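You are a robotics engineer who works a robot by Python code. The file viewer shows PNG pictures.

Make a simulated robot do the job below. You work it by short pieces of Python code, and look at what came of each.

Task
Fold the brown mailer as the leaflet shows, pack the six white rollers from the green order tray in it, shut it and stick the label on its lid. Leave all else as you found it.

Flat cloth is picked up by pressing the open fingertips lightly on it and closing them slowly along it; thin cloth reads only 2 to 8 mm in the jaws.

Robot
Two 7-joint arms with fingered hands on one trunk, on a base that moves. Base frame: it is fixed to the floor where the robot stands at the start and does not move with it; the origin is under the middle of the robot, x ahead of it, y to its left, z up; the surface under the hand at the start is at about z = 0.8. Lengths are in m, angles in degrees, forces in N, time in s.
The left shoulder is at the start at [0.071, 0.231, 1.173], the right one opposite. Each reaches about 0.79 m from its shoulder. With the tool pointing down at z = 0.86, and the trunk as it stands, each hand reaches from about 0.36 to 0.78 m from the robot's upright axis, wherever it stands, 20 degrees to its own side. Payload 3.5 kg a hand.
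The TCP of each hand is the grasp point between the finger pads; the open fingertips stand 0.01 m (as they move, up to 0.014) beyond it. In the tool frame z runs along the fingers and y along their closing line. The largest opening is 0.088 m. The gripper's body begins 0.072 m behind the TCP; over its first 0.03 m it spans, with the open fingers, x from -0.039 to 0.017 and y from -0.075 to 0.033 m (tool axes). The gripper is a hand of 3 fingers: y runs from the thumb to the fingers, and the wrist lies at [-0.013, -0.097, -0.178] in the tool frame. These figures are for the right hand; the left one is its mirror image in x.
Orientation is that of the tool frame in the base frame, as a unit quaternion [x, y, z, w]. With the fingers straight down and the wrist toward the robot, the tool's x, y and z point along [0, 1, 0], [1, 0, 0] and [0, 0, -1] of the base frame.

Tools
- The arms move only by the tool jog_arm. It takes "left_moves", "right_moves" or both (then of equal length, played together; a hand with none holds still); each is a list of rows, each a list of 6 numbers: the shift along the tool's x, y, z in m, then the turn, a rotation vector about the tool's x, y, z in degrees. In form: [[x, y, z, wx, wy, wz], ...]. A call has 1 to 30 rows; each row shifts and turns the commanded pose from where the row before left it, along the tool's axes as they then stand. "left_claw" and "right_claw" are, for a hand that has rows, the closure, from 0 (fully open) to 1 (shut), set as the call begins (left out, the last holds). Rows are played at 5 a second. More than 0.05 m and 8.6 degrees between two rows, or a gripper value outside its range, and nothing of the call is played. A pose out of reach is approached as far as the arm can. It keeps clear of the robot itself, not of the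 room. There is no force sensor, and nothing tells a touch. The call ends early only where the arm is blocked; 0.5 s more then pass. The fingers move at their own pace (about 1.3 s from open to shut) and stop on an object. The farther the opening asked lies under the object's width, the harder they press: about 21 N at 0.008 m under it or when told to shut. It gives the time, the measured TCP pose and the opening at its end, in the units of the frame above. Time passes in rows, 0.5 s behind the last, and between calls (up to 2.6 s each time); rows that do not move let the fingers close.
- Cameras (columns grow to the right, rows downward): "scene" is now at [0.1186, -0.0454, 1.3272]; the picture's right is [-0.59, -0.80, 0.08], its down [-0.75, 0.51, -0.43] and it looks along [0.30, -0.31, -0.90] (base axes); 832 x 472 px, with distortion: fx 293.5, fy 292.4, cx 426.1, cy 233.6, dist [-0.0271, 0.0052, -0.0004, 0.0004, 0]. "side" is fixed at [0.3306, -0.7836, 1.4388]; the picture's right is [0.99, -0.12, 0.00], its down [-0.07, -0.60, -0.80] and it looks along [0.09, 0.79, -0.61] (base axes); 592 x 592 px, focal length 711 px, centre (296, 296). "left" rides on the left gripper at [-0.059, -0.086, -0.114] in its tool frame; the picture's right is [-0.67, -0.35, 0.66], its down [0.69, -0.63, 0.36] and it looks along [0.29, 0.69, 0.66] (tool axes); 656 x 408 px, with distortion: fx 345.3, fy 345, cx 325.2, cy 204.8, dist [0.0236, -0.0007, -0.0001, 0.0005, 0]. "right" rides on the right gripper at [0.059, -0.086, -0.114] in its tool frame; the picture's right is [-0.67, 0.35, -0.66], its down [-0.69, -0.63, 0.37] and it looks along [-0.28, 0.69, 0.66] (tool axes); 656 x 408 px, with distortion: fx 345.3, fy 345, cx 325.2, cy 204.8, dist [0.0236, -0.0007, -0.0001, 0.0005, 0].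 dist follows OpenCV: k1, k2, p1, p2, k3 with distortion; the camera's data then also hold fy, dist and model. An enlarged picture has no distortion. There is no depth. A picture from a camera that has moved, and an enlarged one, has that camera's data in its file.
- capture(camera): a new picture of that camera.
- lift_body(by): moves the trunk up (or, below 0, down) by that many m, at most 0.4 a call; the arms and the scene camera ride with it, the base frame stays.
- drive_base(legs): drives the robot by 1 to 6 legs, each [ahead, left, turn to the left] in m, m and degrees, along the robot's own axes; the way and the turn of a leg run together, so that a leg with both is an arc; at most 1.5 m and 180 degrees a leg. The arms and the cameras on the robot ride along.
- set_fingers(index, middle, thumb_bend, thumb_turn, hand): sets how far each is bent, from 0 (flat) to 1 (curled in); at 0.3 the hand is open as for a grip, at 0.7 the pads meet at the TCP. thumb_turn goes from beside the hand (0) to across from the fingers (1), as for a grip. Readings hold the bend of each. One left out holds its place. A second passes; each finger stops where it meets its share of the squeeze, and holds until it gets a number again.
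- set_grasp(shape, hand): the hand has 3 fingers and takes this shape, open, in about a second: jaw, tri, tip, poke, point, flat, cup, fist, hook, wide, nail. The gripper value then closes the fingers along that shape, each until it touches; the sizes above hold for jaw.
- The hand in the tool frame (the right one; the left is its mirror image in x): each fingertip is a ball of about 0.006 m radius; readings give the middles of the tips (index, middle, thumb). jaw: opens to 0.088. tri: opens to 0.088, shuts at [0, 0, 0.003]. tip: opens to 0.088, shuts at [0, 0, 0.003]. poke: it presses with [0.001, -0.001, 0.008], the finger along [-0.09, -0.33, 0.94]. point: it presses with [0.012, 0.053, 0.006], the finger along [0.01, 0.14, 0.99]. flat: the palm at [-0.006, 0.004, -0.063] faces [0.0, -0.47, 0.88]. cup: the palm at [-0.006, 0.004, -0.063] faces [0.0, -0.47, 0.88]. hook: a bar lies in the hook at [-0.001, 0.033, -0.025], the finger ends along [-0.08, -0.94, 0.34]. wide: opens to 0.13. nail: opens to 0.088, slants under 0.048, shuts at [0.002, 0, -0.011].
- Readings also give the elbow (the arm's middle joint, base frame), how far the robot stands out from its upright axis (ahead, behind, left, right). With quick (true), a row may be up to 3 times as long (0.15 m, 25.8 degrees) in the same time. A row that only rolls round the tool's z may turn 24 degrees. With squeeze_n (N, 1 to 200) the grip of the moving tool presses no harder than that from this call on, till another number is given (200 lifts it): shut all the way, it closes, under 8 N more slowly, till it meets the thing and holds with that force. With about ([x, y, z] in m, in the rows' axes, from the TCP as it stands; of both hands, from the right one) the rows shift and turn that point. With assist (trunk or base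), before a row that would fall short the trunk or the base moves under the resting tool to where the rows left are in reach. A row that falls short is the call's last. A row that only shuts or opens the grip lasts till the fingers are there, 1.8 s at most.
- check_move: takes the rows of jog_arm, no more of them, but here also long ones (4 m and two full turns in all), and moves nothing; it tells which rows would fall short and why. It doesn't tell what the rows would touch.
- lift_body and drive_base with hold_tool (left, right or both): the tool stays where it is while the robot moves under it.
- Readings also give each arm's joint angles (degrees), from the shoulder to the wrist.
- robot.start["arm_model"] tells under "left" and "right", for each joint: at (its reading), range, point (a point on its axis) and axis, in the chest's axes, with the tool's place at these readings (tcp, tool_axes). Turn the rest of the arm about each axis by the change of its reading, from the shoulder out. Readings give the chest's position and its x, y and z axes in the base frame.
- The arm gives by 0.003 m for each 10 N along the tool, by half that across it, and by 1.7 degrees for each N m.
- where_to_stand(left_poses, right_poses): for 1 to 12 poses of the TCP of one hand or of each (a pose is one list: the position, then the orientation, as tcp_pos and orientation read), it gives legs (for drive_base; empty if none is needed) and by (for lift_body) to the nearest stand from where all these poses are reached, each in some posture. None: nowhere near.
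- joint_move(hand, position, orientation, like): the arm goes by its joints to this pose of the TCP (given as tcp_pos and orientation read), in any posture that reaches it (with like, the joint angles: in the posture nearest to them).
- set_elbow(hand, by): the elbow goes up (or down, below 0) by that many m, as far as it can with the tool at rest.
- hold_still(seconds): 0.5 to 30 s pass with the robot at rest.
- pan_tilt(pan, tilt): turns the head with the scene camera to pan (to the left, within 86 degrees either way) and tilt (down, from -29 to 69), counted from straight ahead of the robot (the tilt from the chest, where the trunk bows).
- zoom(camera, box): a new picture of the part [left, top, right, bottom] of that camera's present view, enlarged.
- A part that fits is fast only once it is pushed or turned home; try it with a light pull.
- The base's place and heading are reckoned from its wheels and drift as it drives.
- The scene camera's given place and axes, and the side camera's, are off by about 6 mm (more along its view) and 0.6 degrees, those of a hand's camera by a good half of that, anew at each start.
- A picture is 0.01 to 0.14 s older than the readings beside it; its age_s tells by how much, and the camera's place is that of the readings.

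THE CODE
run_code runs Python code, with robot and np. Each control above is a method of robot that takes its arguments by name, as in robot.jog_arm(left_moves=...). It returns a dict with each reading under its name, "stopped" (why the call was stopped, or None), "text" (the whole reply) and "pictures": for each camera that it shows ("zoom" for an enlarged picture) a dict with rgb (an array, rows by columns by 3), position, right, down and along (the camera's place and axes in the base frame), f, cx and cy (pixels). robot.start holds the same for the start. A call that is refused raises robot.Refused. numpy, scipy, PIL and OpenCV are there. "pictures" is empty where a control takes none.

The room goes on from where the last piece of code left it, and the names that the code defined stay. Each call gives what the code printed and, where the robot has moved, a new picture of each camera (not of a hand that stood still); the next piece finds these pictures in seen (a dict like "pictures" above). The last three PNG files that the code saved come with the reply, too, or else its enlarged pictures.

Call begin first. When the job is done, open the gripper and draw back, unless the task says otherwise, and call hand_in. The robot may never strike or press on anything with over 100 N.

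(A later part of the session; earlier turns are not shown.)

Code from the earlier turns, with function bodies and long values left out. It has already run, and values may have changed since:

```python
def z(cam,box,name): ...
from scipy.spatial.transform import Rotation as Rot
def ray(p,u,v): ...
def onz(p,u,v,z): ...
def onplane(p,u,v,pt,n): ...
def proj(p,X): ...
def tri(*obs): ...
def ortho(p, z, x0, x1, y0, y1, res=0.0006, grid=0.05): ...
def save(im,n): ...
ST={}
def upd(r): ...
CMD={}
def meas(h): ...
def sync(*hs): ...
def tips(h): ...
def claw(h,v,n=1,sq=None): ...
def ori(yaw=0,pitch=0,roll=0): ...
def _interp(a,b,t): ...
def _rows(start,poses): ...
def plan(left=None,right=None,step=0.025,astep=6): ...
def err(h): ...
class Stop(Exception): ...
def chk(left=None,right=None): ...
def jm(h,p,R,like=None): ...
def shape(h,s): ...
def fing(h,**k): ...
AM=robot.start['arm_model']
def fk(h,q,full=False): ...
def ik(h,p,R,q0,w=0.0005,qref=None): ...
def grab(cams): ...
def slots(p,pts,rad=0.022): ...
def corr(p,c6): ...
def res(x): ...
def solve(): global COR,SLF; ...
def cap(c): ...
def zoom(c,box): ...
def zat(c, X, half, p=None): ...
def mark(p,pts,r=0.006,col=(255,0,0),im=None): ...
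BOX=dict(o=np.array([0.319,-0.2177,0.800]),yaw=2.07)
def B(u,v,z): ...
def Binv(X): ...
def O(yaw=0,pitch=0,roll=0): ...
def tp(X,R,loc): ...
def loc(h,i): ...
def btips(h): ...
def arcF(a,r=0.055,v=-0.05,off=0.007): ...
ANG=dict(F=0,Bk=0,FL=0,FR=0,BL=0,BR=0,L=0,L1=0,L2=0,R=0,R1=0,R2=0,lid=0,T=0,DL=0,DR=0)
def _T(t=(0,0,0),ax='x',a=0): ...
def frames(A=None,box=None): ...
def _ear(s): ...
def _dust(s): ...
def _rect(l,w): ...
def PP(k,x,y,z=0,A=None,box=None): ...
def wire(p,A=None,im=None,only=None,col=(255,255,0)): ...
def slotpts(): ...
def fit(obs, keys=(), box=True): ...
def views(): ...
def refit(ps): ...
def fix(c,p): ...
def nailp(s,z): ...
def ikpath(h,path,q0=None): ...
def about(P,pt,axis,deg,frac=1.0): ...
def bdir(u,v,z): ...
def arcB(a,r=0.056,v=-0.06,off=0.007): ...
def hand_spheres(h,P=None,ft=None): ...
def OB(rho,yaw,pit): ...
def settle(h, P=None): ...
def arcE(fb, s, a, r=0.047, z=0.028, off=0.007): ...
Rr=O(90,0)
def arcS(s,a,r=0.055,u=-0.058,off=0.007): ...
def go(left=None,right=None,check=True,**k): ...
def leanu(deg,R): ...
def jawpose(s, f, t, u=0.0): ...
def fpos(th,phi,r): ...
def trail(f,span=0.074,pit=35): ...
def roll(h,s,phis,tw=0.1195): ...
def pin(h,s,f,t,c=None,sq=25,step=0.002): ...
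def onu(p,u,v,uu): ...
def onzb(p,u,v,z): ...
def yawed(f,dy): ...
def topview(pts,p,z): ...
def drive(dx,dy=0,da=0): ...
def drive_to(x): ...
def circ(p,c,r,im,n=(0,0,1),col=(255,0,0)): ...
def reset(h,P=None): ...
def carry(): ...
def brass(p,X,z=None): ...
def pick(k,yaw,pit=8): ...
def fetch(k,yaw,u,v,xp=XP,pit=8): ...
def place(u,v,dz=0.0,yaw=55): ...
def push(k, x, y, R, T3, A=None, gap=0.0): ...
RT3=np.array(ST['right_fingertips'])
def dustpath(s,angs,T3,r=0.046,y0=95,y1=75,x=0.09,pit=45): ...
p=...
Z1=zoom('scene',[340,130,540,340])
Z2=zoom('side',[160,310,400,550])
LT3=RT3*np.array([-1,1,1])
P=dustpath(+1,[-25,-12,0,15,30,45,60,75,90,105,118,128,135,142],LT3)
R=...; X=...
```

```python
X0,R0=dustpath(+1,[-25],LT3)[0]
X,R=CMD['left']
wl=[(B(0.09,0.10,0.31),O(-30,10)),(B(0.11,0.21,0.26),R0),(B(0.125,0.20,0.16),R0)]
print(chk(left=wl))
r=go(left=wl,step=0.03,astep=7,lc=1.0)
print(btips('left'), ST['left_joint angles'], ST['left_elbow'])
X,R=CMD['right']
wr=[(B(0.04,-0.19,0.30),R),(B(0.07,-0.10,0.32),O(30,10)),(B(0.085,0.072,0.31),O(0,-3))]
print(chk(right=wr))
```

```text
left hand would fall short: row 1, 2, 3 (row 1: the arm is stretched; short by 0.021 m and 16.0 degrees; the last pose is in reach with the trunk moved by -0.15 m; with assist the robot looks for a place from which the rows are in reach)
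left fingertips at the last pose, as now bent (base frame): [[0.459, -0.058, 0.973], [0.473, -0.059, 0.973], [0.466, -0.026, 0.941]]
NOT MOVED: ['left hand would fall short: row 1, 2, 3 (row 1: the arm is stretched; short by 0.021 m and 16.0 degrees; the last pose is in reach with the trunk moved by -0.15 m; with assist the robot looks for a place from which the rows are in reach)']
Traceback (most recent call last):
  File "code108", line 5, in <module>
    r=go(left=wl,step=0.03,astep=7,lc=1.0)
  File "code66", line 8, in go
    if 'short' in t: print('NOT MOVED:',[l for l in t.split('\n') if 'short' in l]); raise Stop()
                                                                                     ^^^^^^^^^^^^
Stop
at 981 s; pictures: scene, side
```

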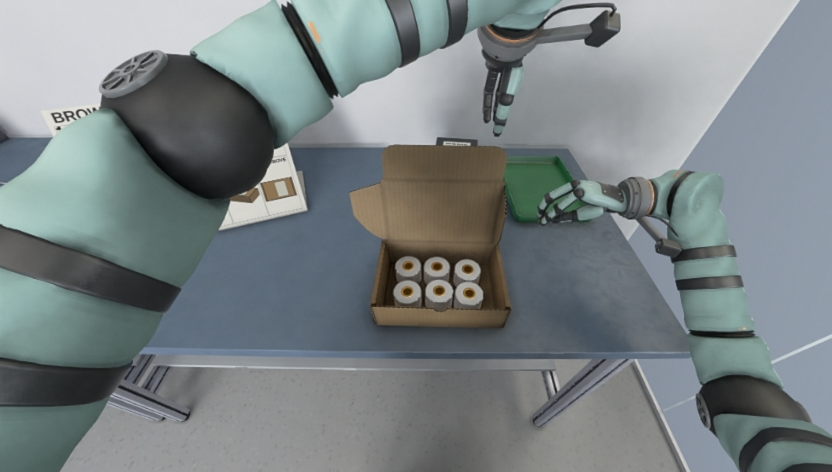

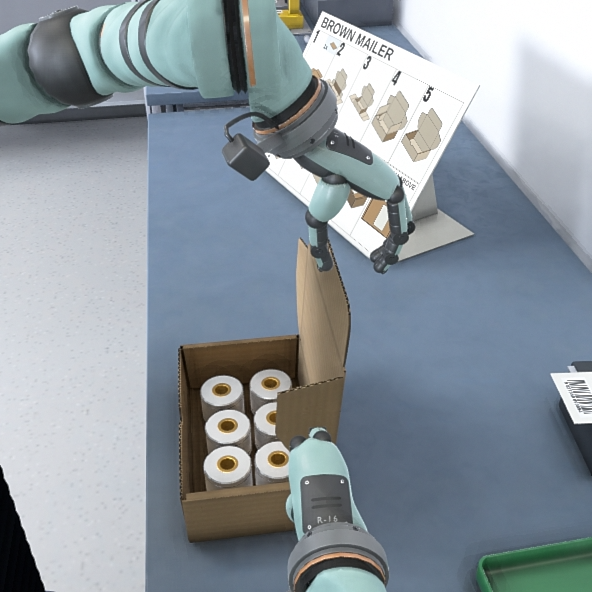

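```python
print(ST['left_joint angles'],ST['left_elbow'],ST['chest position'],ST['right_joint angles'],ST['right_elbow'])
for j in robot.start['arm_model']['left']['joints'] if 'joints' in robot.start['arm_model']['left'] else []: print(j['range'])
X0,R0=dustpath(+1,[-25],LT3)[0]
for wl in [[(B(0.06,0.10,0.31),O(0,0))],
           [(B(0.06,0.10,0.31),O(0,10)),(B(0.06,0.2,0.28),O(-30,30)),(B(0.06,0.22,0.22),R0),(B(0.125,0.20,0.16),R0)],
           [(B(0.05,0.10,0.31),O(0,20)),(B(0.05,0.22,0.25),O(0,40)),(B(0.05,0.22,0.22),O(-60,45)),(B(0.05,0.22,0.17),R0),(B(0.11,0.20,0.16),R0)]]:
    print(chk(left=wl)); print()
```

```text
[119.7, 16.9, -63.1, 54.3, 103.9, -110.3, 95.0] [0.1973, -0.0667, 1.2033] [-0.1338, -0.238, 1.095] [44.6, 34.2, 8.1, 84.9, 140.8, -103.6, -25.5] [0.1162, -0.6097, 0.8995]
left hand would fall short: row 1 (row 1: the arm would meet the robot's body; short by 0.152 m and 134.0 degrees; no clear posture reaches the last pose from here; it does with the base 0.2 m ahead and 0.0 to the left and the trunk moved by -0.15; with assist the robot looks for a place from which the rows are in reach)
left fingertips at the last pose, as now bent (base frame): [[0.385, -0.126, 1.114], [0.383, -0.135, 1.124], [0.415, -0.155, 1.098]]

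left hand would fall short: row 1, 2, 3, 4 (row 1: the arm would meet the robot's body; short by 0.149 m and 129.0 degrees; no clear posture reaches the last pose from here; it does with the base 0.3 m ahead and 0.0 to the left; with assist the robot looks for a place from which the rows are in reach)
left fingertips at the last pose, as now bent (base frame): [[0.449, -0.025, 0.964], [0.447, -0.035, 0.974], [0.479, -0.055, 0.947]]

left hand would fall short: row 1, 2, 3, 4, 5 (row 1: the arm would meet the robot's body; short by 0.145 m and 121.0 degrees; no clear posture reaches the last pose from here; it does with the base 0.3 m ahead and 0.0 to the left; with assist the robot looks for a place from which the rows are in reach)
left fingertips at the last pose, as now bent (base frame): [[0.434, -0.025, 0.964], [0.432, -0.035, 0.974], [0.464, -0.055, 0.948]]
at 981 s; pictures: scene, side
```

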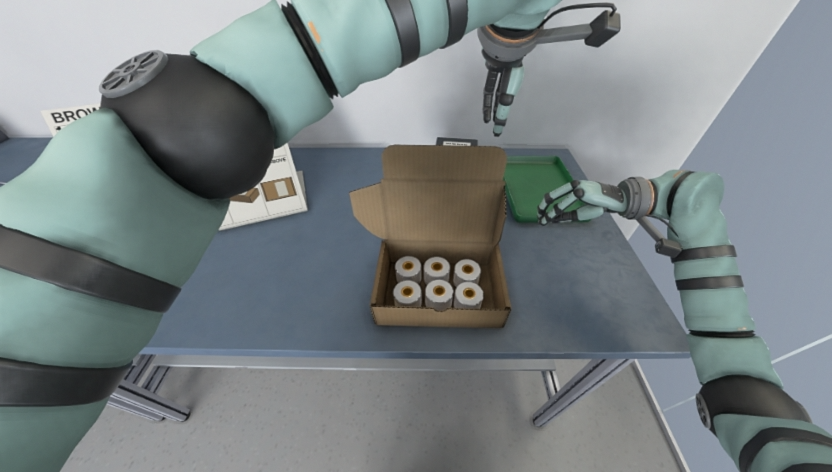

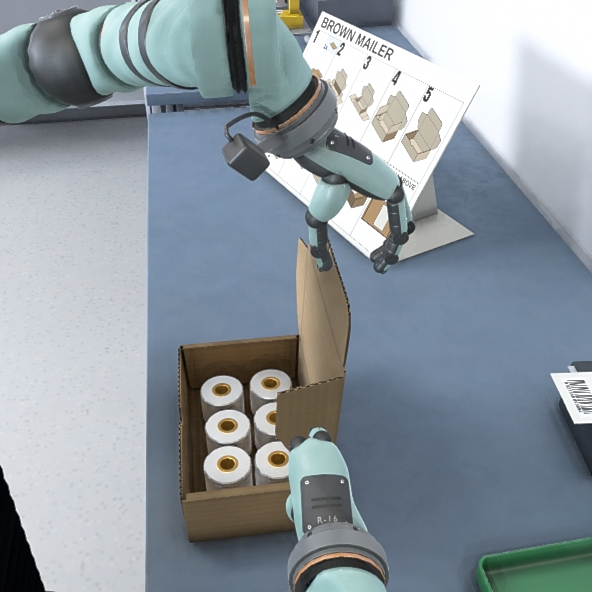

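```python
import types
def names(code):
    s=set(code.co_names)
    for c in code.co_consts:
        if isinstance(c,types.CodeType): s|=names(c)
    return s
used={}
for k,f in list(globals().items()):
    if isinstance(f,types.FunctionType):
        for n in names(f.__code__):
            if n in globals() and not isinstance(globals()[n],(types.FunctionType,types.ModuleType,type)):
                used.setdefault(n,[]).append(k)
for n,v in used.items(): print(n,type(globals()[n]).__name__,v)
import dis
dis.dis(ori)
```

```text
robot Robot ['z', 'claw', 'go', 'chk', 'jm', 'shape', 'fing', 'cap', 'zoom', '_go', 'drive', 'pick', 'reset', 'place']
BOX dict ['B', 'Binv', 'O', 'frames', 'fit', 'refit']
ST dict ['upd', 'meas', 'tips', 'jm', 'fk', 'loc', 'ikpath', 'hand_spheres', 'pin', 'drive', 'drive_to', 'pick', 'reset', 'place']
CMD dict ['sync', 'plan', 'err', 'go', 'chk', 'jm', 'settle', '_go', 'drive', 'reset', 'place']
R0 Rotation ['ori']
AM dict ['fk', 'ik']
r_ tuple ['ik', 'solve', 'fit', 'refit', 'ikpath']
VIEWS list ['grab', 'res']
CAMS list ['res', 'solve']
OBS list ['res', 'solve']
EXTRA list ['res', 'solve']
ZTOP NoneType ['res']
sig dict ['res']
SLF ndarray ['solve']
SL ndarray ['solve']
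COR dict ['solve', 'fix']
SIDE list ['fix']
DIM dict ['frames']
ANG dict ['frames', 'fit']
POLY dict ['wire']
d ndarray ['nailp']
RT ndarray ['nailp']
RN Rotation ['nailp']
e0 ndarray ['nailp']
ROL dict ['pick']
XB float ['carry']
  4           RESUME                   0

  5           LOAD_GLOBAL              0 (Rot)
              LOAD_ATTR                3 (from_euler + NULL|self)
              LOAD_CONST               1 ('z')
              LOAD_FAST                0 (yaw)
              LOAD_CONST               2 (True)
              LOAD_CONST               3 (('degrees',))
              CALL_KW                  3
              LOAD_GLOBAL              0 (Rot)
              LOAD_ATTR                3 (from_euler + NULL|self)
              LOAD_CONST               4 ('y')
              LOAD_FAST                1 (pitch)
              UNARY_NEGATIVE
              LOAD_CONST               2 (True)
              LOAD_CONST               3 (('degrees',))
              CALL_KW                  3
              BINARY_OP                5 (*)
              LOAD_GLOBAL              0 (Rot)
              LOAD_ATTR                3 (from_euler + NULL|self)
              LOAD_CONST               5 ('x')
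              LOAD_FAST                2 (roll)
              LOAD_CONST               2 (True)
              LOAD_CONST               3 (('degrees',))
              CALL_KW                  3
              BINARY_OP                5 (*)
              LOAD_GLOBAL              4 (R0)
              BINARY_OP                5 (*)
              RETURN_VALUE
at 981 s; pictures: none, as the robot has not moved
```

```python
R0=Rot.from_matrix(np.array([[0,1,0],[1,0,0],[0,0,-1.]]).T)
print((O(0,-3).inv()*CMD['left'][1]).magnitude()*57.3)
Xa,Ra=dustpath(+1,[-25],LT3)[0]
print(np.round(Binv(Xa),4),np.round(Ra.as_matrix().T,2))
wl=[(B(0.09,0.10,0.31),O(-30,10)),(B(0.11,0.21,0.26),Ra),(B(0.125,0.20,0.16),Ra)]
print(chk(left=wl))
r=go(left=wl,step=0.03,astep=7,lc=1.0)
print(btips('left'), ST['left_joint angles'], ST['left_elbow'])
Xr,Rr=CMD['right']
wr=[(B(0.04,-0.19,0.30),Rr),(B(0.07,-0.10,0.32),O(30,10)),(B(0.085,0.072,0.31),O(0,-3))]
print(chk(right=wr))
```

```text
5.963979310408262e-16
[0.1136 0.14   0.1569] [[ 1.   -0.08 -0.  ]
 [-0.06 -0.7   0.71]
 [-0.06 -0.7  -0.71]]
left hand would fall short: row 3 (row 3: the arm is stretched; short by 0.044 m and 0.0 degrees; the last pose is in reach with the trunk moved by -0.1 m; with assist the robot looks for a place from which the rows are in reach)
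left fingertips at the last pose, as now bent (base frame): [[0.459, -0.058, 0.973], [0.473, -0.059, 0.973], [0.466, -0.026, 0.941]]
NOT MOVED: ['left hand would fall short: row 3 (row 3: the arm is stretched; short by 0.044 m and 0.0 degrees; the last pose is in reach with the trunk moved by -0.1 m; with assist the robot looks for a place from which the rows are in reach)']
Traceback (most recent call last):
  File "code111", line 7, in <module>
    r=go(left=wl,step=0.03,astep=7,lc=1.0)
  File "code66", line 8, in go
    if 'short' in t: print('NOT MOVED:',[l for l in t.split('\n') if 'short' in l]); raise Stop()
                                                                                     ^^^^^^^^^^^^
Stop
at 981 s; pictures: scene, side
```

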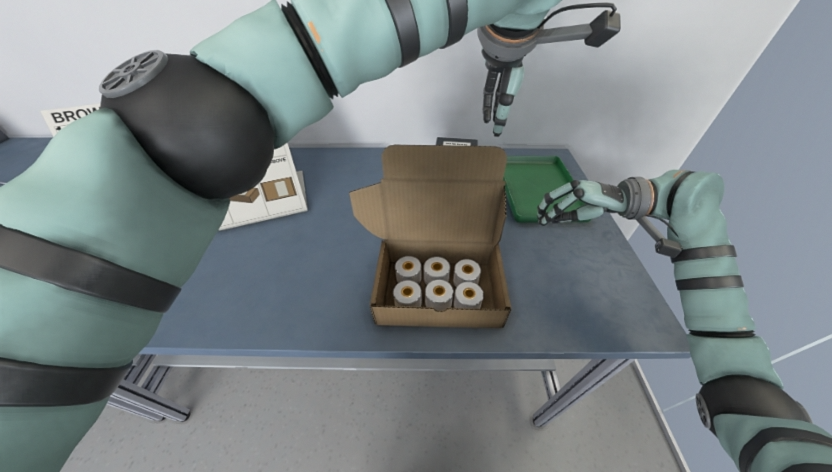

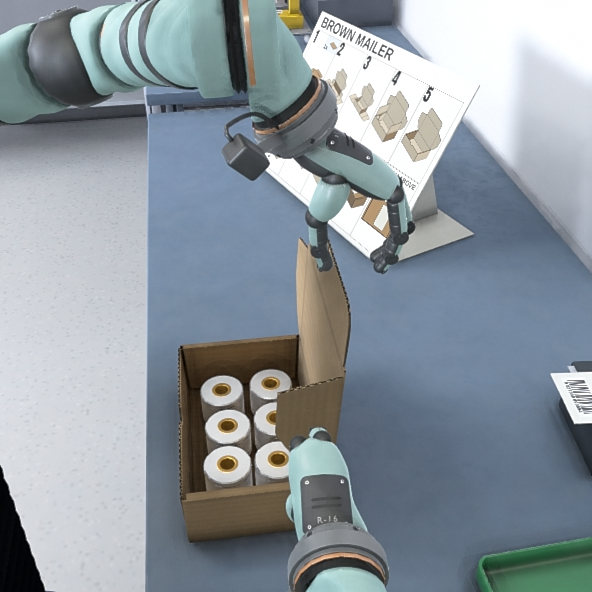

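```python
drive(0.04,0,0)
print(ST['robot x, y, heading'],btips('left'),btips('right'))
Xa,Ra=dustpath(+1,[-15],LT3)[0]
print(np.round(Binv(Xa),4))
wl=[(B(0.09,0.10,0.31),O(-30,10)),(B(0.10,0.20,0.26),Ra),(B(0.107,0.185,0.16),Ra),(Xa,Ra)]+dustpath(+1,[0,30,60,90,120,142],LT3)
print(chk(left=wl))
```

```text
base [-0.1342, -0.2369, 2.3]
[-0.1342, -0.2369, 2.3] [[154.9, -75.6, 298.9], [154.8, -61.7, 299.2], [108.9, -70.2, 302.9]] [[77.0, -164.6, 160.3], [89.0, -163.5, 161.9], [83.1, -165.2, 163.5]]
[0.1071 0.1451 0.1575]
every row is in reach
left fingertips at the last pose, as now bent (base frame): [[0.385, -0.184, 0.977], [0.398, -0.18, 0.977], [0.381, -0.151, 0.946]]
at 983 s; pictures: scene, right, left, side
```

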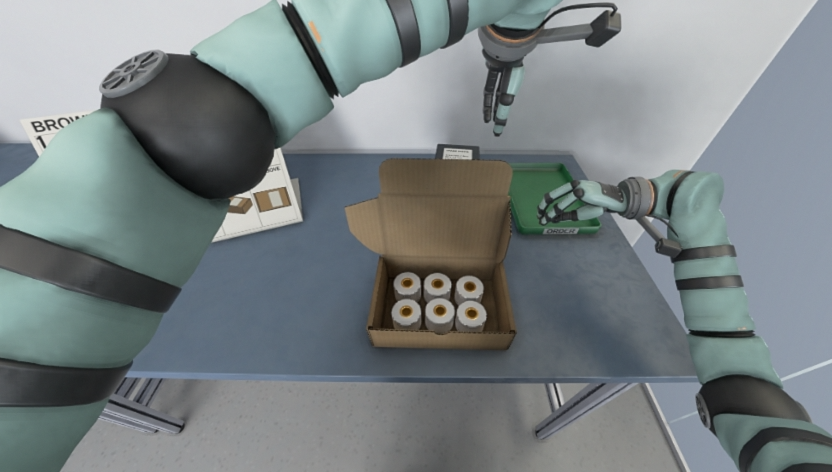

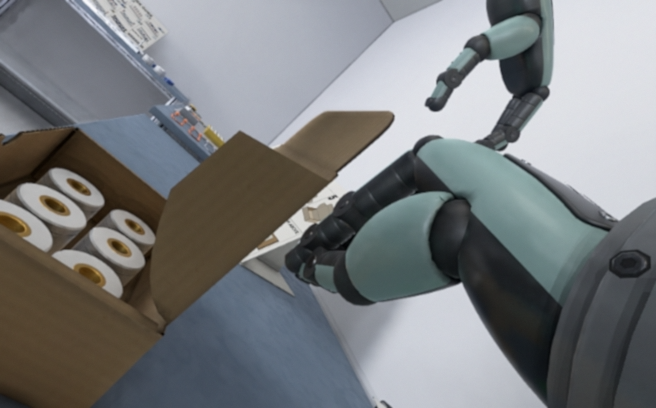

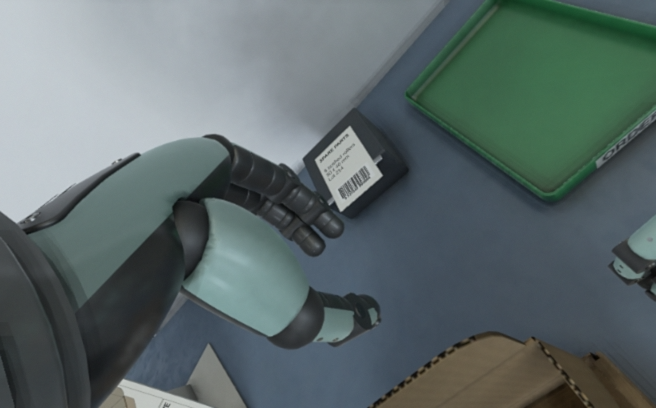

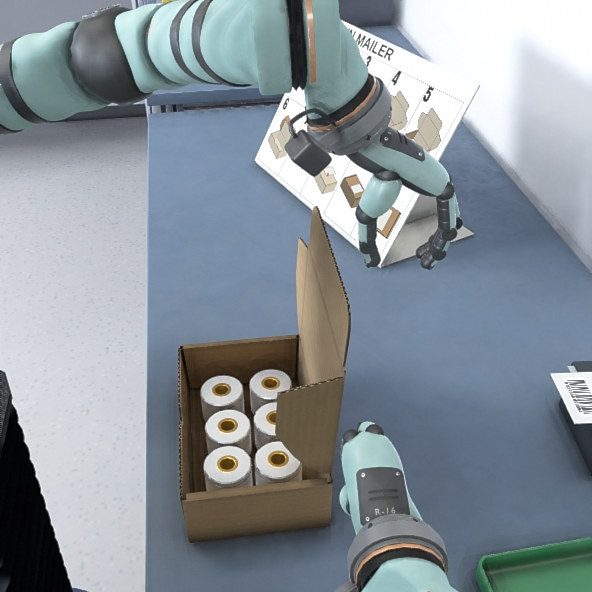

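```python
wl=[(B(0.10,0.10,0.31),O(-30,10)),(B(0.10,0.20,0.26),Ra),(B(0.107,0.185,0.16),Ra)]
r=go(left=wl,step=0.03,astep=7,lc=1.0)
print(btips('left'), ST['left_joint angles'], ST['left_elbow'])
Xr,Rr=CMD['right']
wr=[(B(0.07,-0.19,0.30),Rr),(B(0.07,-0.10,0.32),O(30,10)),(B(0.085,0.072,0.31),O(0,-3))]
print(chk(right=wr))
Z1=zoom('scene',[330,140,540,360]); Z2=zoom('side',[140,190,440,550])
save(Z1['rgb'],'z1.png'); save(wire(Z1,ANG),'z1w.png'); save(Z2['rgb'],'z2.png')
for nm,pt in [('Ftl',('F',.0665,-.111)),('Ftr',('F',.0665,.111)),('Bktl',('Bk',.068,.111)),('lidl',('lid',.139,.1025)),('lidr',('lid',.139,-.1025)),('DRtip',('DR',.058,.113)),('DLtip',('DL',.058,-.113))]:
    print(nm,np.round(proj(Z1,PP(*pt))),np.round(proj(Z2,PP(*pt))))
```

```text
left at [ 0.4452 -0.0539  0.9593] err mm [-1.9  1.6 -0.7] deg [ 0.  -0.2 -0. ]
[[99.4, 185.8, 157.0], [114.8, 183.5, 158.4], [107.2, 186.0, 160.4]] [61.0, 32.2, -0.7, 57.9, 153.9, -120.7, -31.2] [0.191, 0.1232, 0.9539]
every row is in reach
right fingertips at the last pose, as now bent (base frame): [[0.424, -0.164, 1.11], [0.427, -0.177, 1.108], [0.426, -0.171, 1.11]]
Ftl [[275. 405.]] [[116. 263.]]
Ftr [[586. 415.]] [[117. 515.]]
Bktl [[303. 247.]] [[314. 244.]]
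lidl [[297. 112.]] [[336.  94.]]
lidr [[577. 118.]] [[394. 306.]]
DRtip [[580. 196.]] [[281. 338.]]
DLtip [[224. 141.]] [[316.  80.]]
at 987 s; pictures: scene, left, side, z1.png, z1w.png, z2.png
```

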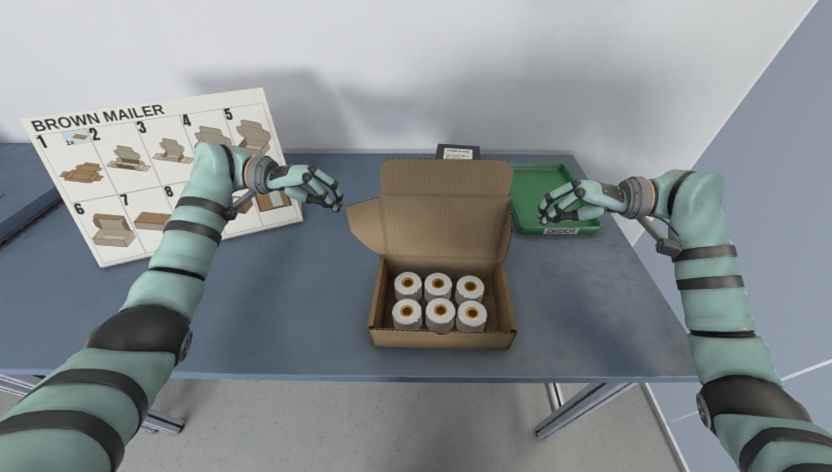

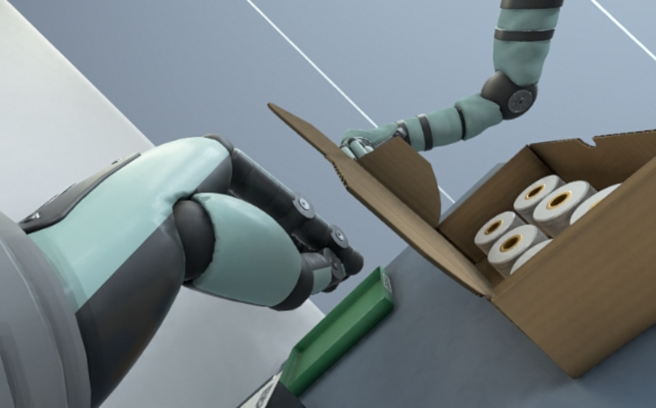

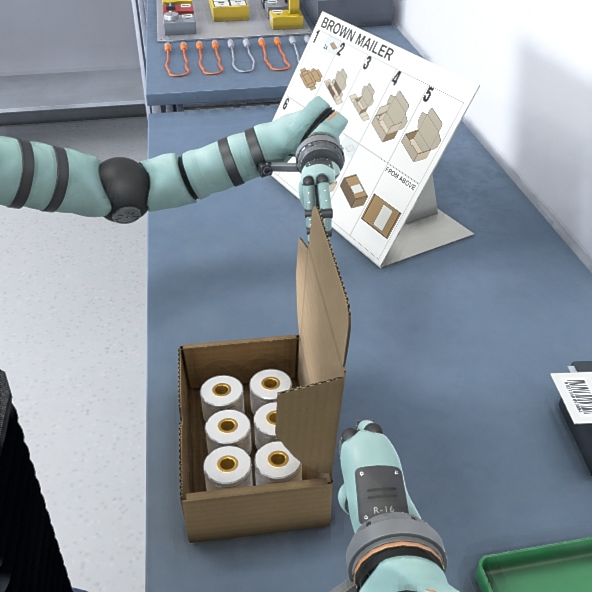

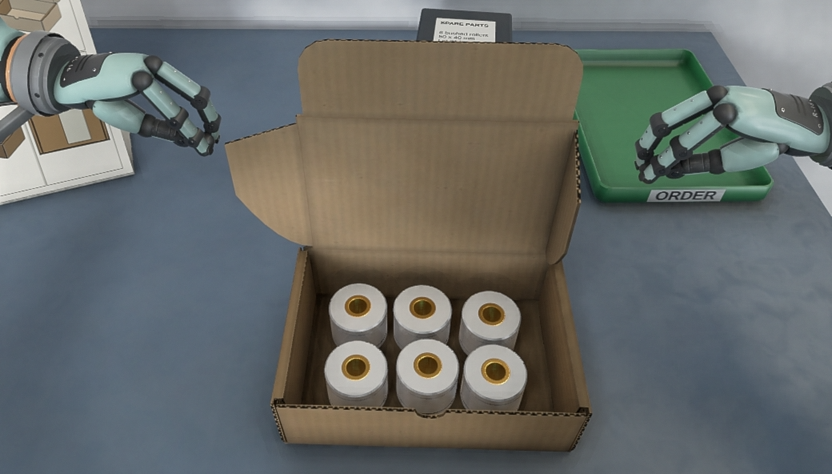

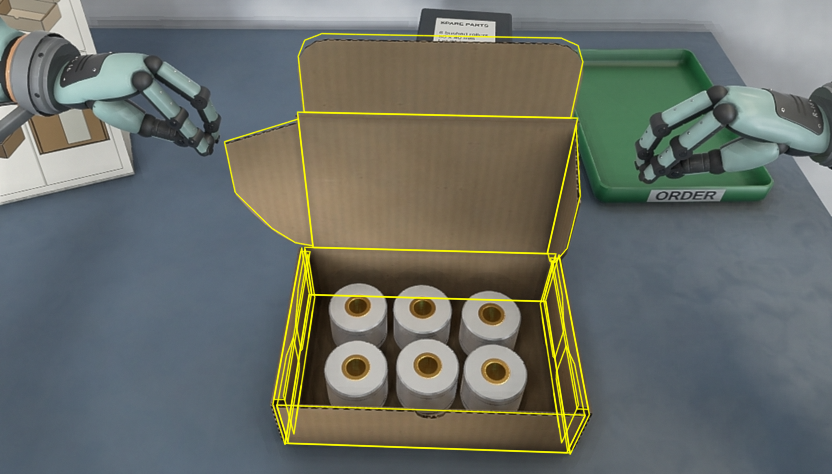

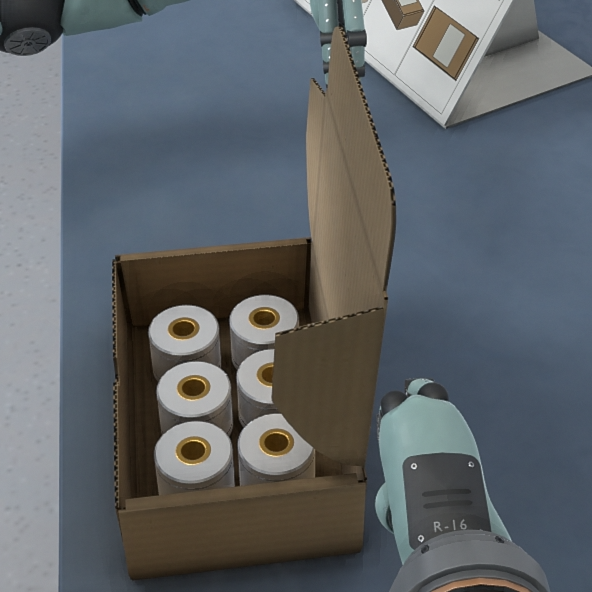

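```python
obs=[(Z1,273,403,'F',.0665,-.111),(Z1,588,414,'F',.0665,.111),(Z1,298,116,'lid',.139,.1025),(Z1,577,121,'lid',.139,-.1025),(Z1,225,143,'DL',.058,-.113),(Z1,581,201,'DR',.058,.113),
(Z1,303,247,'Bk',.068,.111),
(Z2,115,260,'F',.0665,-.111),(Z2,116,512,'F',.0665,.111),(Z2,387,298,'lid',.139,-.1025),(Z2,276,334,'DR',.058,.113),(Z2,313,78,'DL',.058,-.113),(Z2,328,92,'lid',.139,.1025),(Z2,311,241,'Bk',.068,.111)]
print(fit(obs,['lid','DR','DL']))
print(BOX,ANG)
save(wire(Z1,ANG),'z1w.png'); save(wire(Z2,ANG),'z2w.png')
print(np.round(Binv(PP('T',0.012,0.072)),4),np.round(Binv(PP('T',0.062,0.072)),4))
r=go(right=wr,step=0.03,astep=7,rc=0.55)
print(btips('right'))
```

```text
box [ 0.341  -0.2404  0.8   ] 0.53 {'lid': np.float64(-2.3), 'DR': np.float64(94.3), 'DL': np.float64(0.9)} res mm [ 0.7  1.9 -2.1  0.6 -2.4 -0.8 -0.2 -0.3 -2.3 -0.2 -1.7 -0.4 -1.1  0.2  0.3  1.9  0.3  1.  -0.3  3.6 -0.5  2.6  0.5  1.3  1.1  1.   1.7  2. ]
None
{'o': array([ 0.341 , -0.2404,  0.8   ]), 'yaw': np.float64(0.5252854061141146)} {'F': np.float64(89.45262156964993), 'Bk': np.float64(88.30652386009633), 'FL': 90, 'FR': 90, 'BL': 90, 'BR': 90, 'L': 90, 'L1': 88, 'L2': 92, 'R': 90, 'R1': 88, 'R2': 92, 'lid': np.float64(-2.277625421941949), 'T': 0, 'DL': np.float64(0.9292819064042572), 'DR': np.float64(94.28631753634409)}
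[0.0845 0.072  0.2196] [0.0879 0.072  0.2695]
right at [ 0.4264 -0.1683  1.1113] err mm [0.6 0.3 1.3] deg [ 0.1 -0.  -0.1]
[[110.4, 76.2, 307.6], [111.3, 62.6, 305.2], [60.2, 72.0, 310.6]]
at 992 s; pictures: scene, right, side, z1w.png, z2w.png
```

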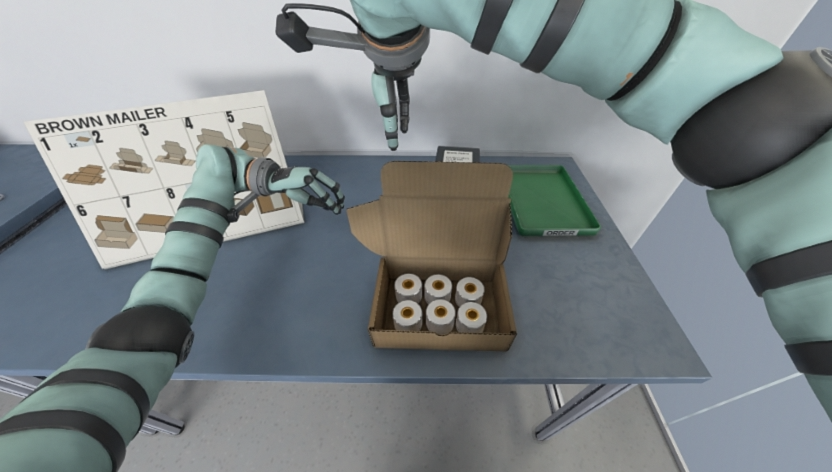

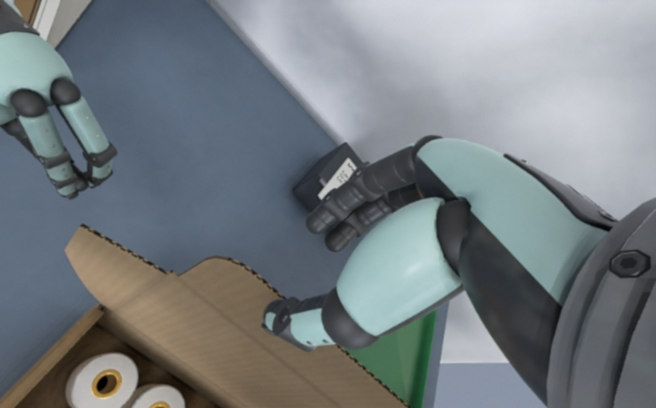

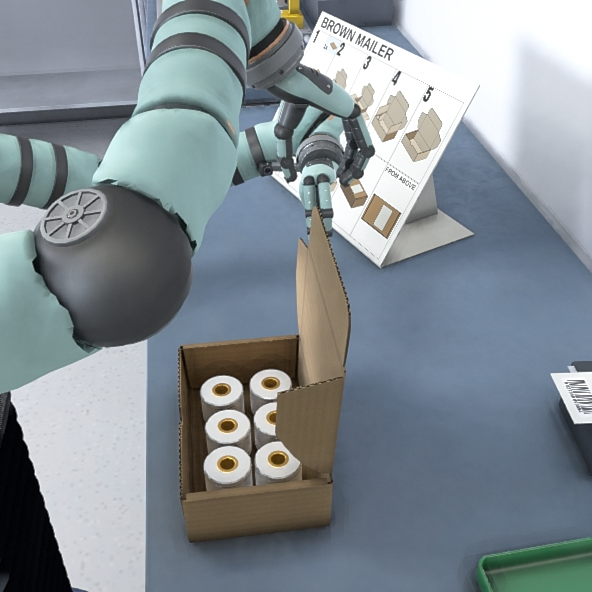

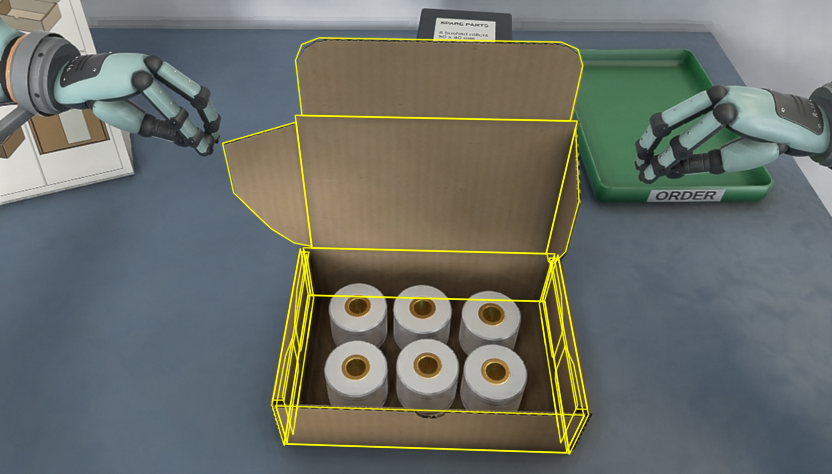

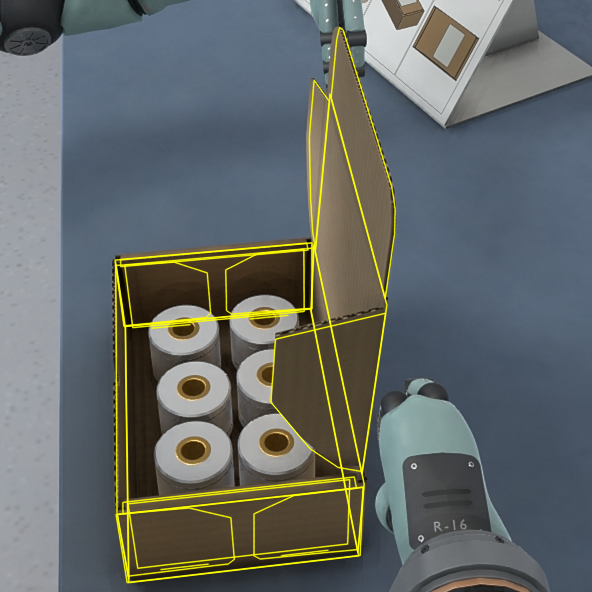

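```python
r=go(right=(B(0.0848,0.072,0.222),O(0,-3)),step=0.012)
print(btips('right'))
claw('right',0.85); claw('right',1.0)
print(btips('right'),err('right'),ST['right_grip_width'])
r=go(right=(B(0.0848,0.072,0.217),O(0,-3)),step=0.003)
print(btips('right'),err('right'))
print(btips('left'))
LT3=np.array([loc('left',i) for i in range(3)]); print(LT3)
```

```text
right at [ 0.4253 -0.1676  1.0226] err mm [0.1 0.  0.6] deg [-0.1 -0.2 -0.3]
[[109.3, 76.9, 219.0], [110.2, 63.3, 216.5], [59.1, 72.7, 221.8]]
[[86.7, 78.4, 218.4], [87.0, 63.1, 220.5], [78.8, 73.0, 220.3]] (array([-0.0001, -0.0002,  0.0004]), array([-0.0725, -0.0025, -0.1992])) 0.0
right at [ 0.4238 -0.1676  1.0219] err mm [-1.4  0.   4.9] deg [-0.1 -0.2 -0.2]
[[86.6, 76.6, 218.8], [87.4, 62.8, 218.4], [78.1, 72.2, 220.5]] (array([-0.0014,  0.    ,  0.0049]), array([-0.0718, -0.1645, -0.1992]))
[[100.7, 186.3, 157.7], [116.1, 184.0, 159.1], [108.4, 186.5, 161.1]]
[[-0.0056 -0.0007  0.0025]
 [ 0.0099  0.0009  0.0022]
 [ 0.0021  0.0011 -0.0005]]
at 999 s; pictures: scene, right, side
```

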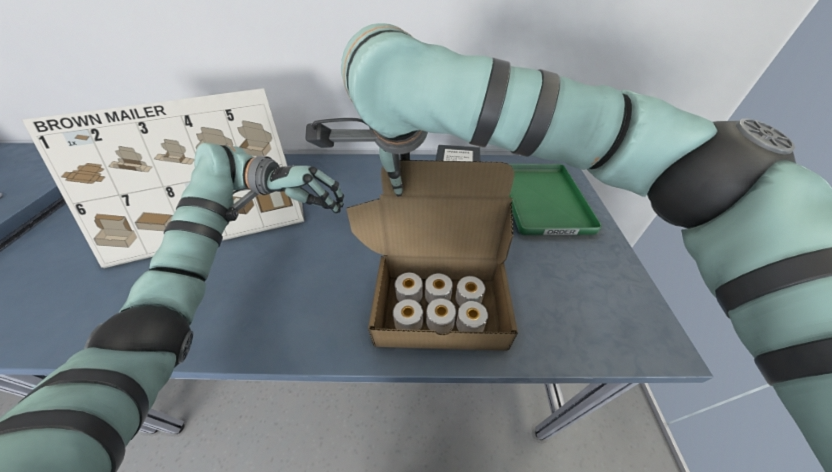

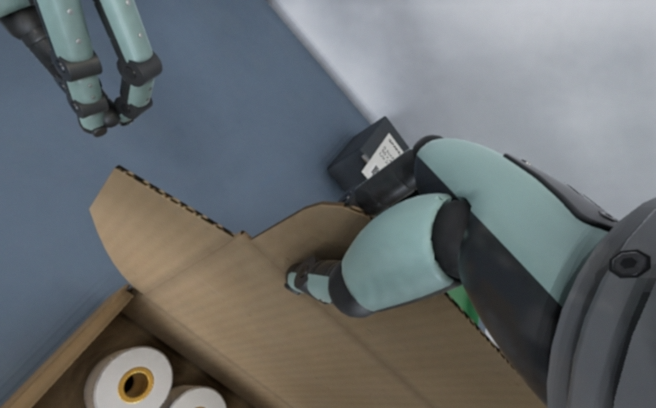

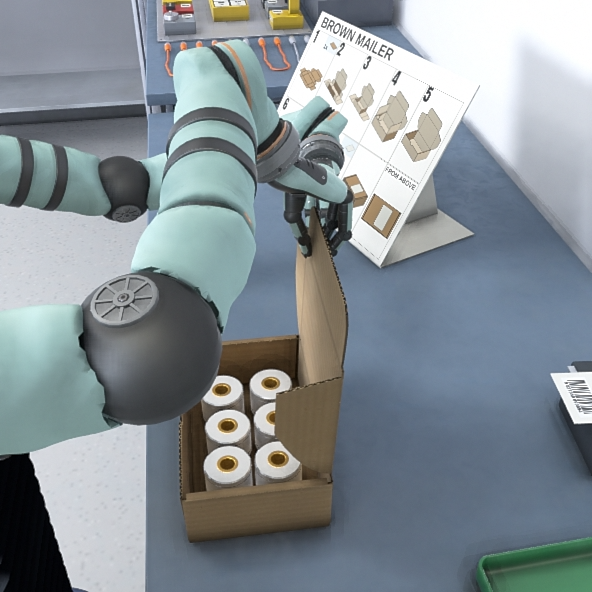

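```python
ANG['lid']=-1.7
Pp=dustpath(+1,[-15,0,15,30,45,60],LT3)
r=go(left=Pp[:1],step=0.01,astep=3)
r=go(left=Pp[1:],step=0.006,astep=3)
print(err('left'),err('right'))
for c in ['scene','side']:
    p=cap(c)
    save(wire(p,dict(ANG,DL=60)),c+'_w.png')
```

```text
left at [ 0.4452 -0.0959  0.957 ] err mm [ 2.1 -1.1 -0.9] deg [-0.1 -0.2 -0.2]
left at [ 0.3838 -0.1034  0.9613] err mm [ 1.   0.  -0.2] deg [-0.3 -0.3 -0.3]
(array([ 0.001 ,  0.    , -0.0002]), array([-0.3163, -0.3031, -0.323 ])) (array([-0.0013, -0.0001,  0.0047]), array([-0.0675, -0.1645, -0.0372]))
at 1004 s; pictures: scene, left, side, scene_w.png, side_w.png
```

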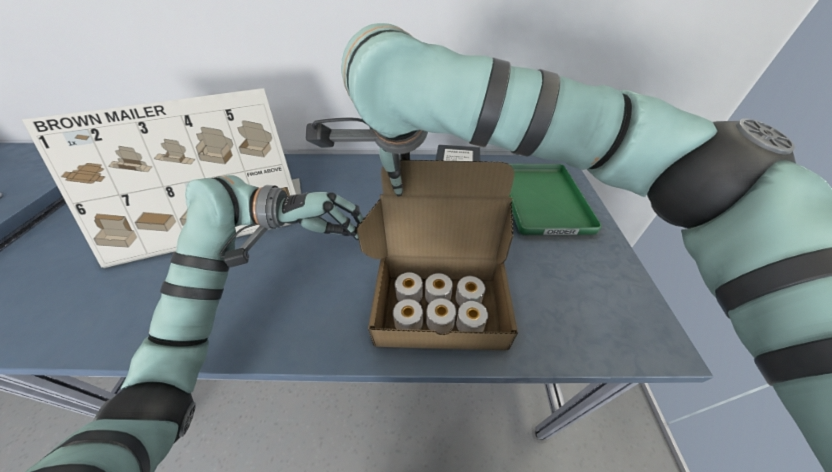

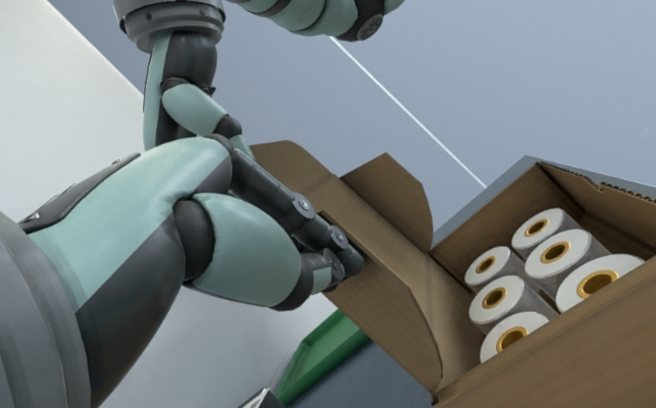

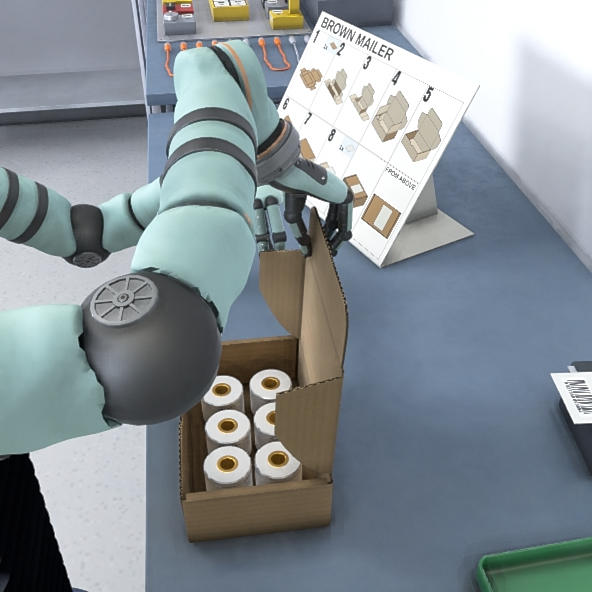

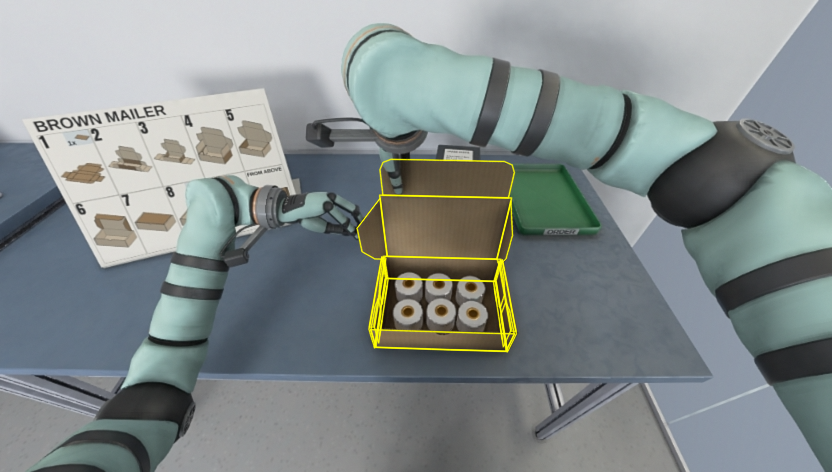

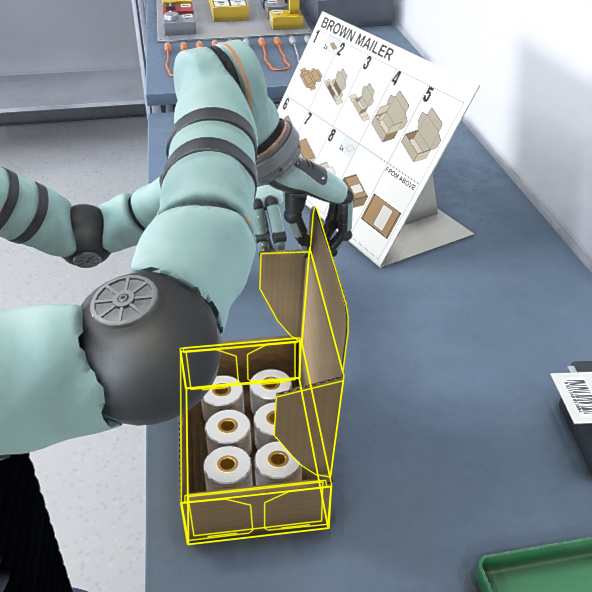

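```python
r=go(left=dustpath(+1,[75,90,105,118,128],LT3),step=0.0055,astep=3)
print(err('left'),err('right'))
r=go(left=dustpath(+1,[135,143],LT3),step=0.004,astep=3)
print(err('left'),err('right'),btips('left'))
p=cap('scene'); save(wire(p,dict(ANG,DL=142)),'a_w.png')
r=go(left=dustpath(+1,[130,115,100,85,70],LT3),step=0.008,astep=4)
Xl,Rl=CMD['left']
r=go(left=(Xl+(B(0,0.04,0)-B(0,0,0)),Rl),step=0.015)
ANG['DL']=94
Z1=zoom('scene',[330,140,540,360]); Z2=zoom('side',[140,190,440,550])
save(wire(Z1,ANG),'z1w.png'); save(wire(Z2,ANG),'z2w.png')
```

```text
left at [ 0.3744 -0.1552  0.9607] err mm [ 0.3  1.1 -1.3] deg [-0.4 -0.   0. ]
(array([ 0.0003,  0.0011, -0.0013]), array([-0.4257, -0.0047,  0.043 ])) (array([-0.001 , -0.0005,  0.0046]), array([-0.1524, -0.2458, -0.1971]))
left at [ 0.3785 -0.1647  0.9634] err mm [-1.   1.2  1.7] deg [-0.2 -0.1  0. ]
(array([-0.001 ,  0.0012,  0.0017]), array([-0.206 , -0.0519,  0.0309])) (array([ 0.0011, -0.0025,  0.0041]), array([-0.233 , -0.3272, -0.195 ])) [[33.9, 74.3, 161.4], [48.3, 77.7, 161.1], [40.3, 75.5, 164.5]]
left at [ 0.3772 -0.1108  0.9626] err mm [-0.1  0.1  0.8] deg [-0.6 -0.3 -0.1]
left at [ 0.3787 -0.0716  0.9623] err mm [ 1.7 -0.7  0.5] deg [-0.5 -0.4  0.1]
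at 1015 s; pictures: scene, left, side, a_w.png, z1w.png, z2w.png
```

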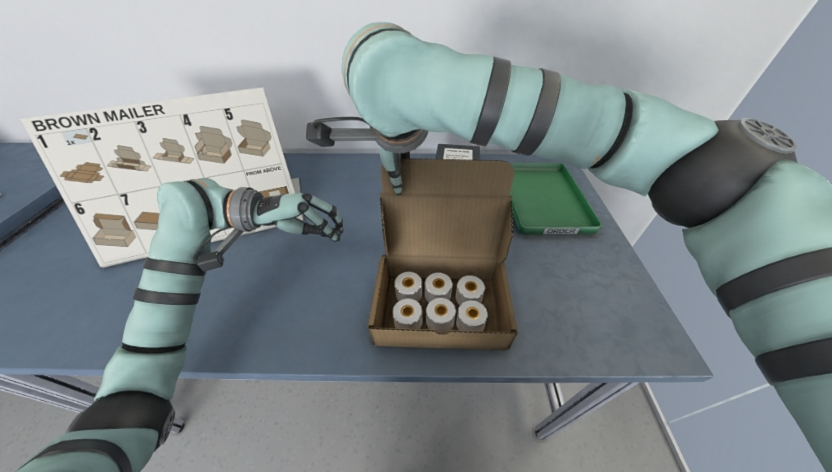

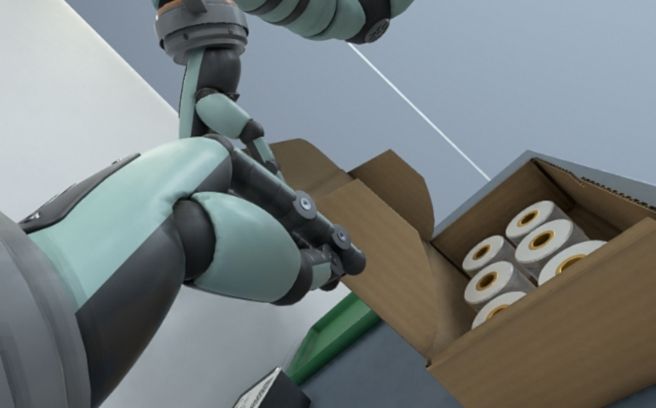

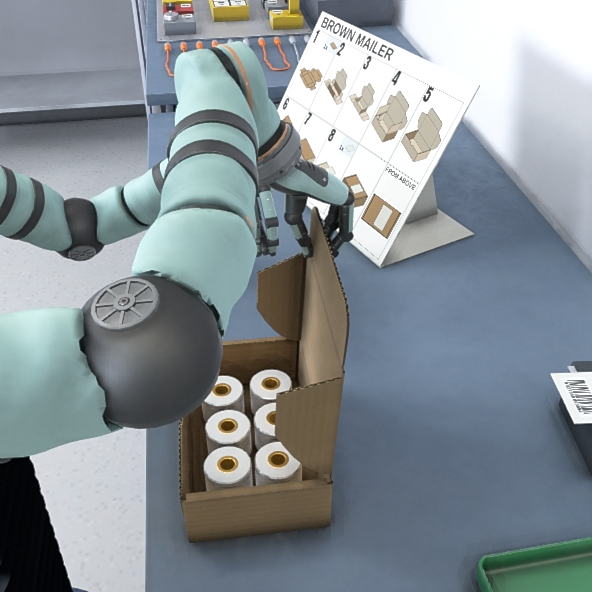

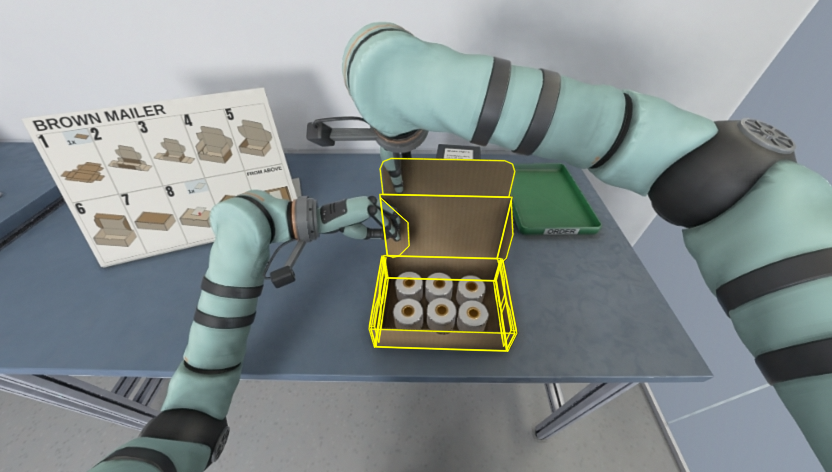

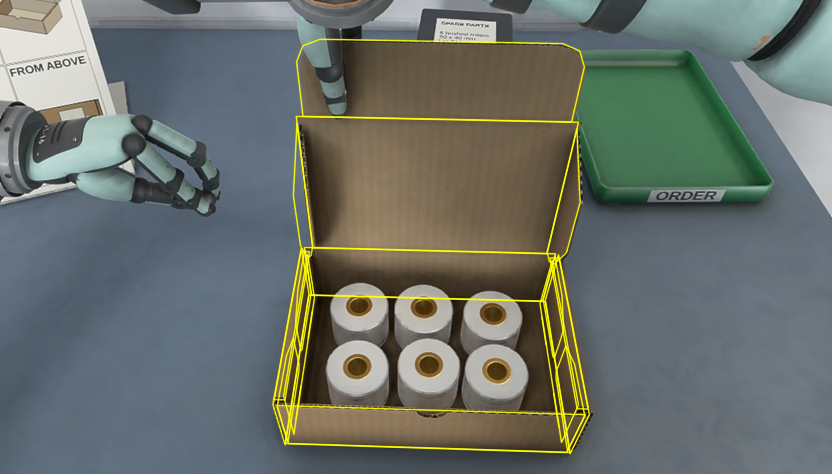

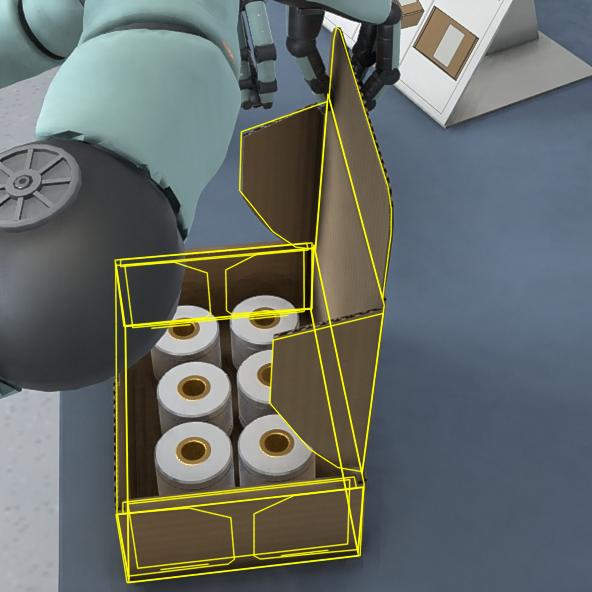

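```python
ANG['DL']=99
Xr,Rr=CMD['right']
go(right=(Xr+np.array([0,0,0.005]),Rr),step=0.004)
claw('right',0.6)
go(right=(B(0.086,0.072,0.258),O(0,-3)),step=0.012)
go(right=(B(0.086,0.0,0.258),O(0,-3)),step=0.015)
print(btips('right'))
def tpath(lst,r=0.046,v=0.0):
    out=[]
    for lam,phi,pit in lst:
        A=dict(ANG,lid=lam,T=phi)
        out.append((PP('T',r,v,A),O(0,pit)))
    return out
import inspect
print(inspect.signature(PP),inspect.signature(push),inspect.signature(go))
TL=[(3,12,20),(2,25,30),(-3,45,42),(-9,65,53),(-15,85,64),(-20,106,75)]
try:
    W=tpath(TL)
    for X_,R_ in W: print(np.round(Binv(X_),4))
    print(chk(right=W))
except Exception as e: print('E',e)
print([ (j['range']) for j in AM['right']['joints']] if 'joints' in AM['right'] else AM['right'])
```

```text
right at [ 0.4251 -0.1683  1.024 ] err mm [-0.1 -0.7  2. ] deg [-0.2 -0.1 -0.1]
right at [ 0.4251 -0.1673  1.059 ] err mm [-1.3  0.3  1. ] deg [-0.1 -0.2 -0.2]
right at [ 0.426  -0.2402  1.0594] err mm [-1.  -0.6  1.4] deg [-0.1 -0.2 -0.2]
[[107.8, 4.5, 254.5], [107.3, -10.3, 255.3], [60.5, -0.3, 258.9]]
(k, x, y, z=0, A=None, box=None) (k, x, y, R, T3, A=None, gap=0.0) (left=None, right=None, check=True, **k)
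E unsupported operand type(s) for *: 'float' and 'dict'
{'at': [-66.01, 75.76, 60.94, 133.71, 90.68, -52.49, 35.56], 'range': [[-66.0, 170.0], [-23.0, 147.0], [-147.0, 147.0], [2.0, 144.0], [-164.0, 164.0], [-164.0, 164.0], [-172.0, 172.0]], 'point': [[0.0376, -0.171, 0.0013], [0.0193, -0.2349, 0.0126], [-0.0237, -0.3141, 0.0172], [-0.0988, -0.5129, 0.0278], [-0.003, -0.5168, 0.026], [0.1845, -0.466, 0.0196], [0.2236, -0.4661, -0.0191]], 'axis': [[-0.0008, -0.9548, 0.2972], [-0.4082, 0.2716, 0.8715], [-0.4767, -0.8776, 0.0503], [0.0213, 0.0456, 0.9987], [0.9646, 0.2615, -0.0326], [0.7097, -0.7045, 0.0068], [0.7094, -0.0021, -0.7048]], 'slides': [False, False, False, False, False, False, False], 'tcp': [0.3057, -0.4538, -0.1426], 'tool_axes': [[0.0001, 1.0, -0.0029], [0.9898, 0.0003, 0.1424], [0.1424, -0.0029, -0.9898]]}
at 1026 s; pictures: scene, right, side
```

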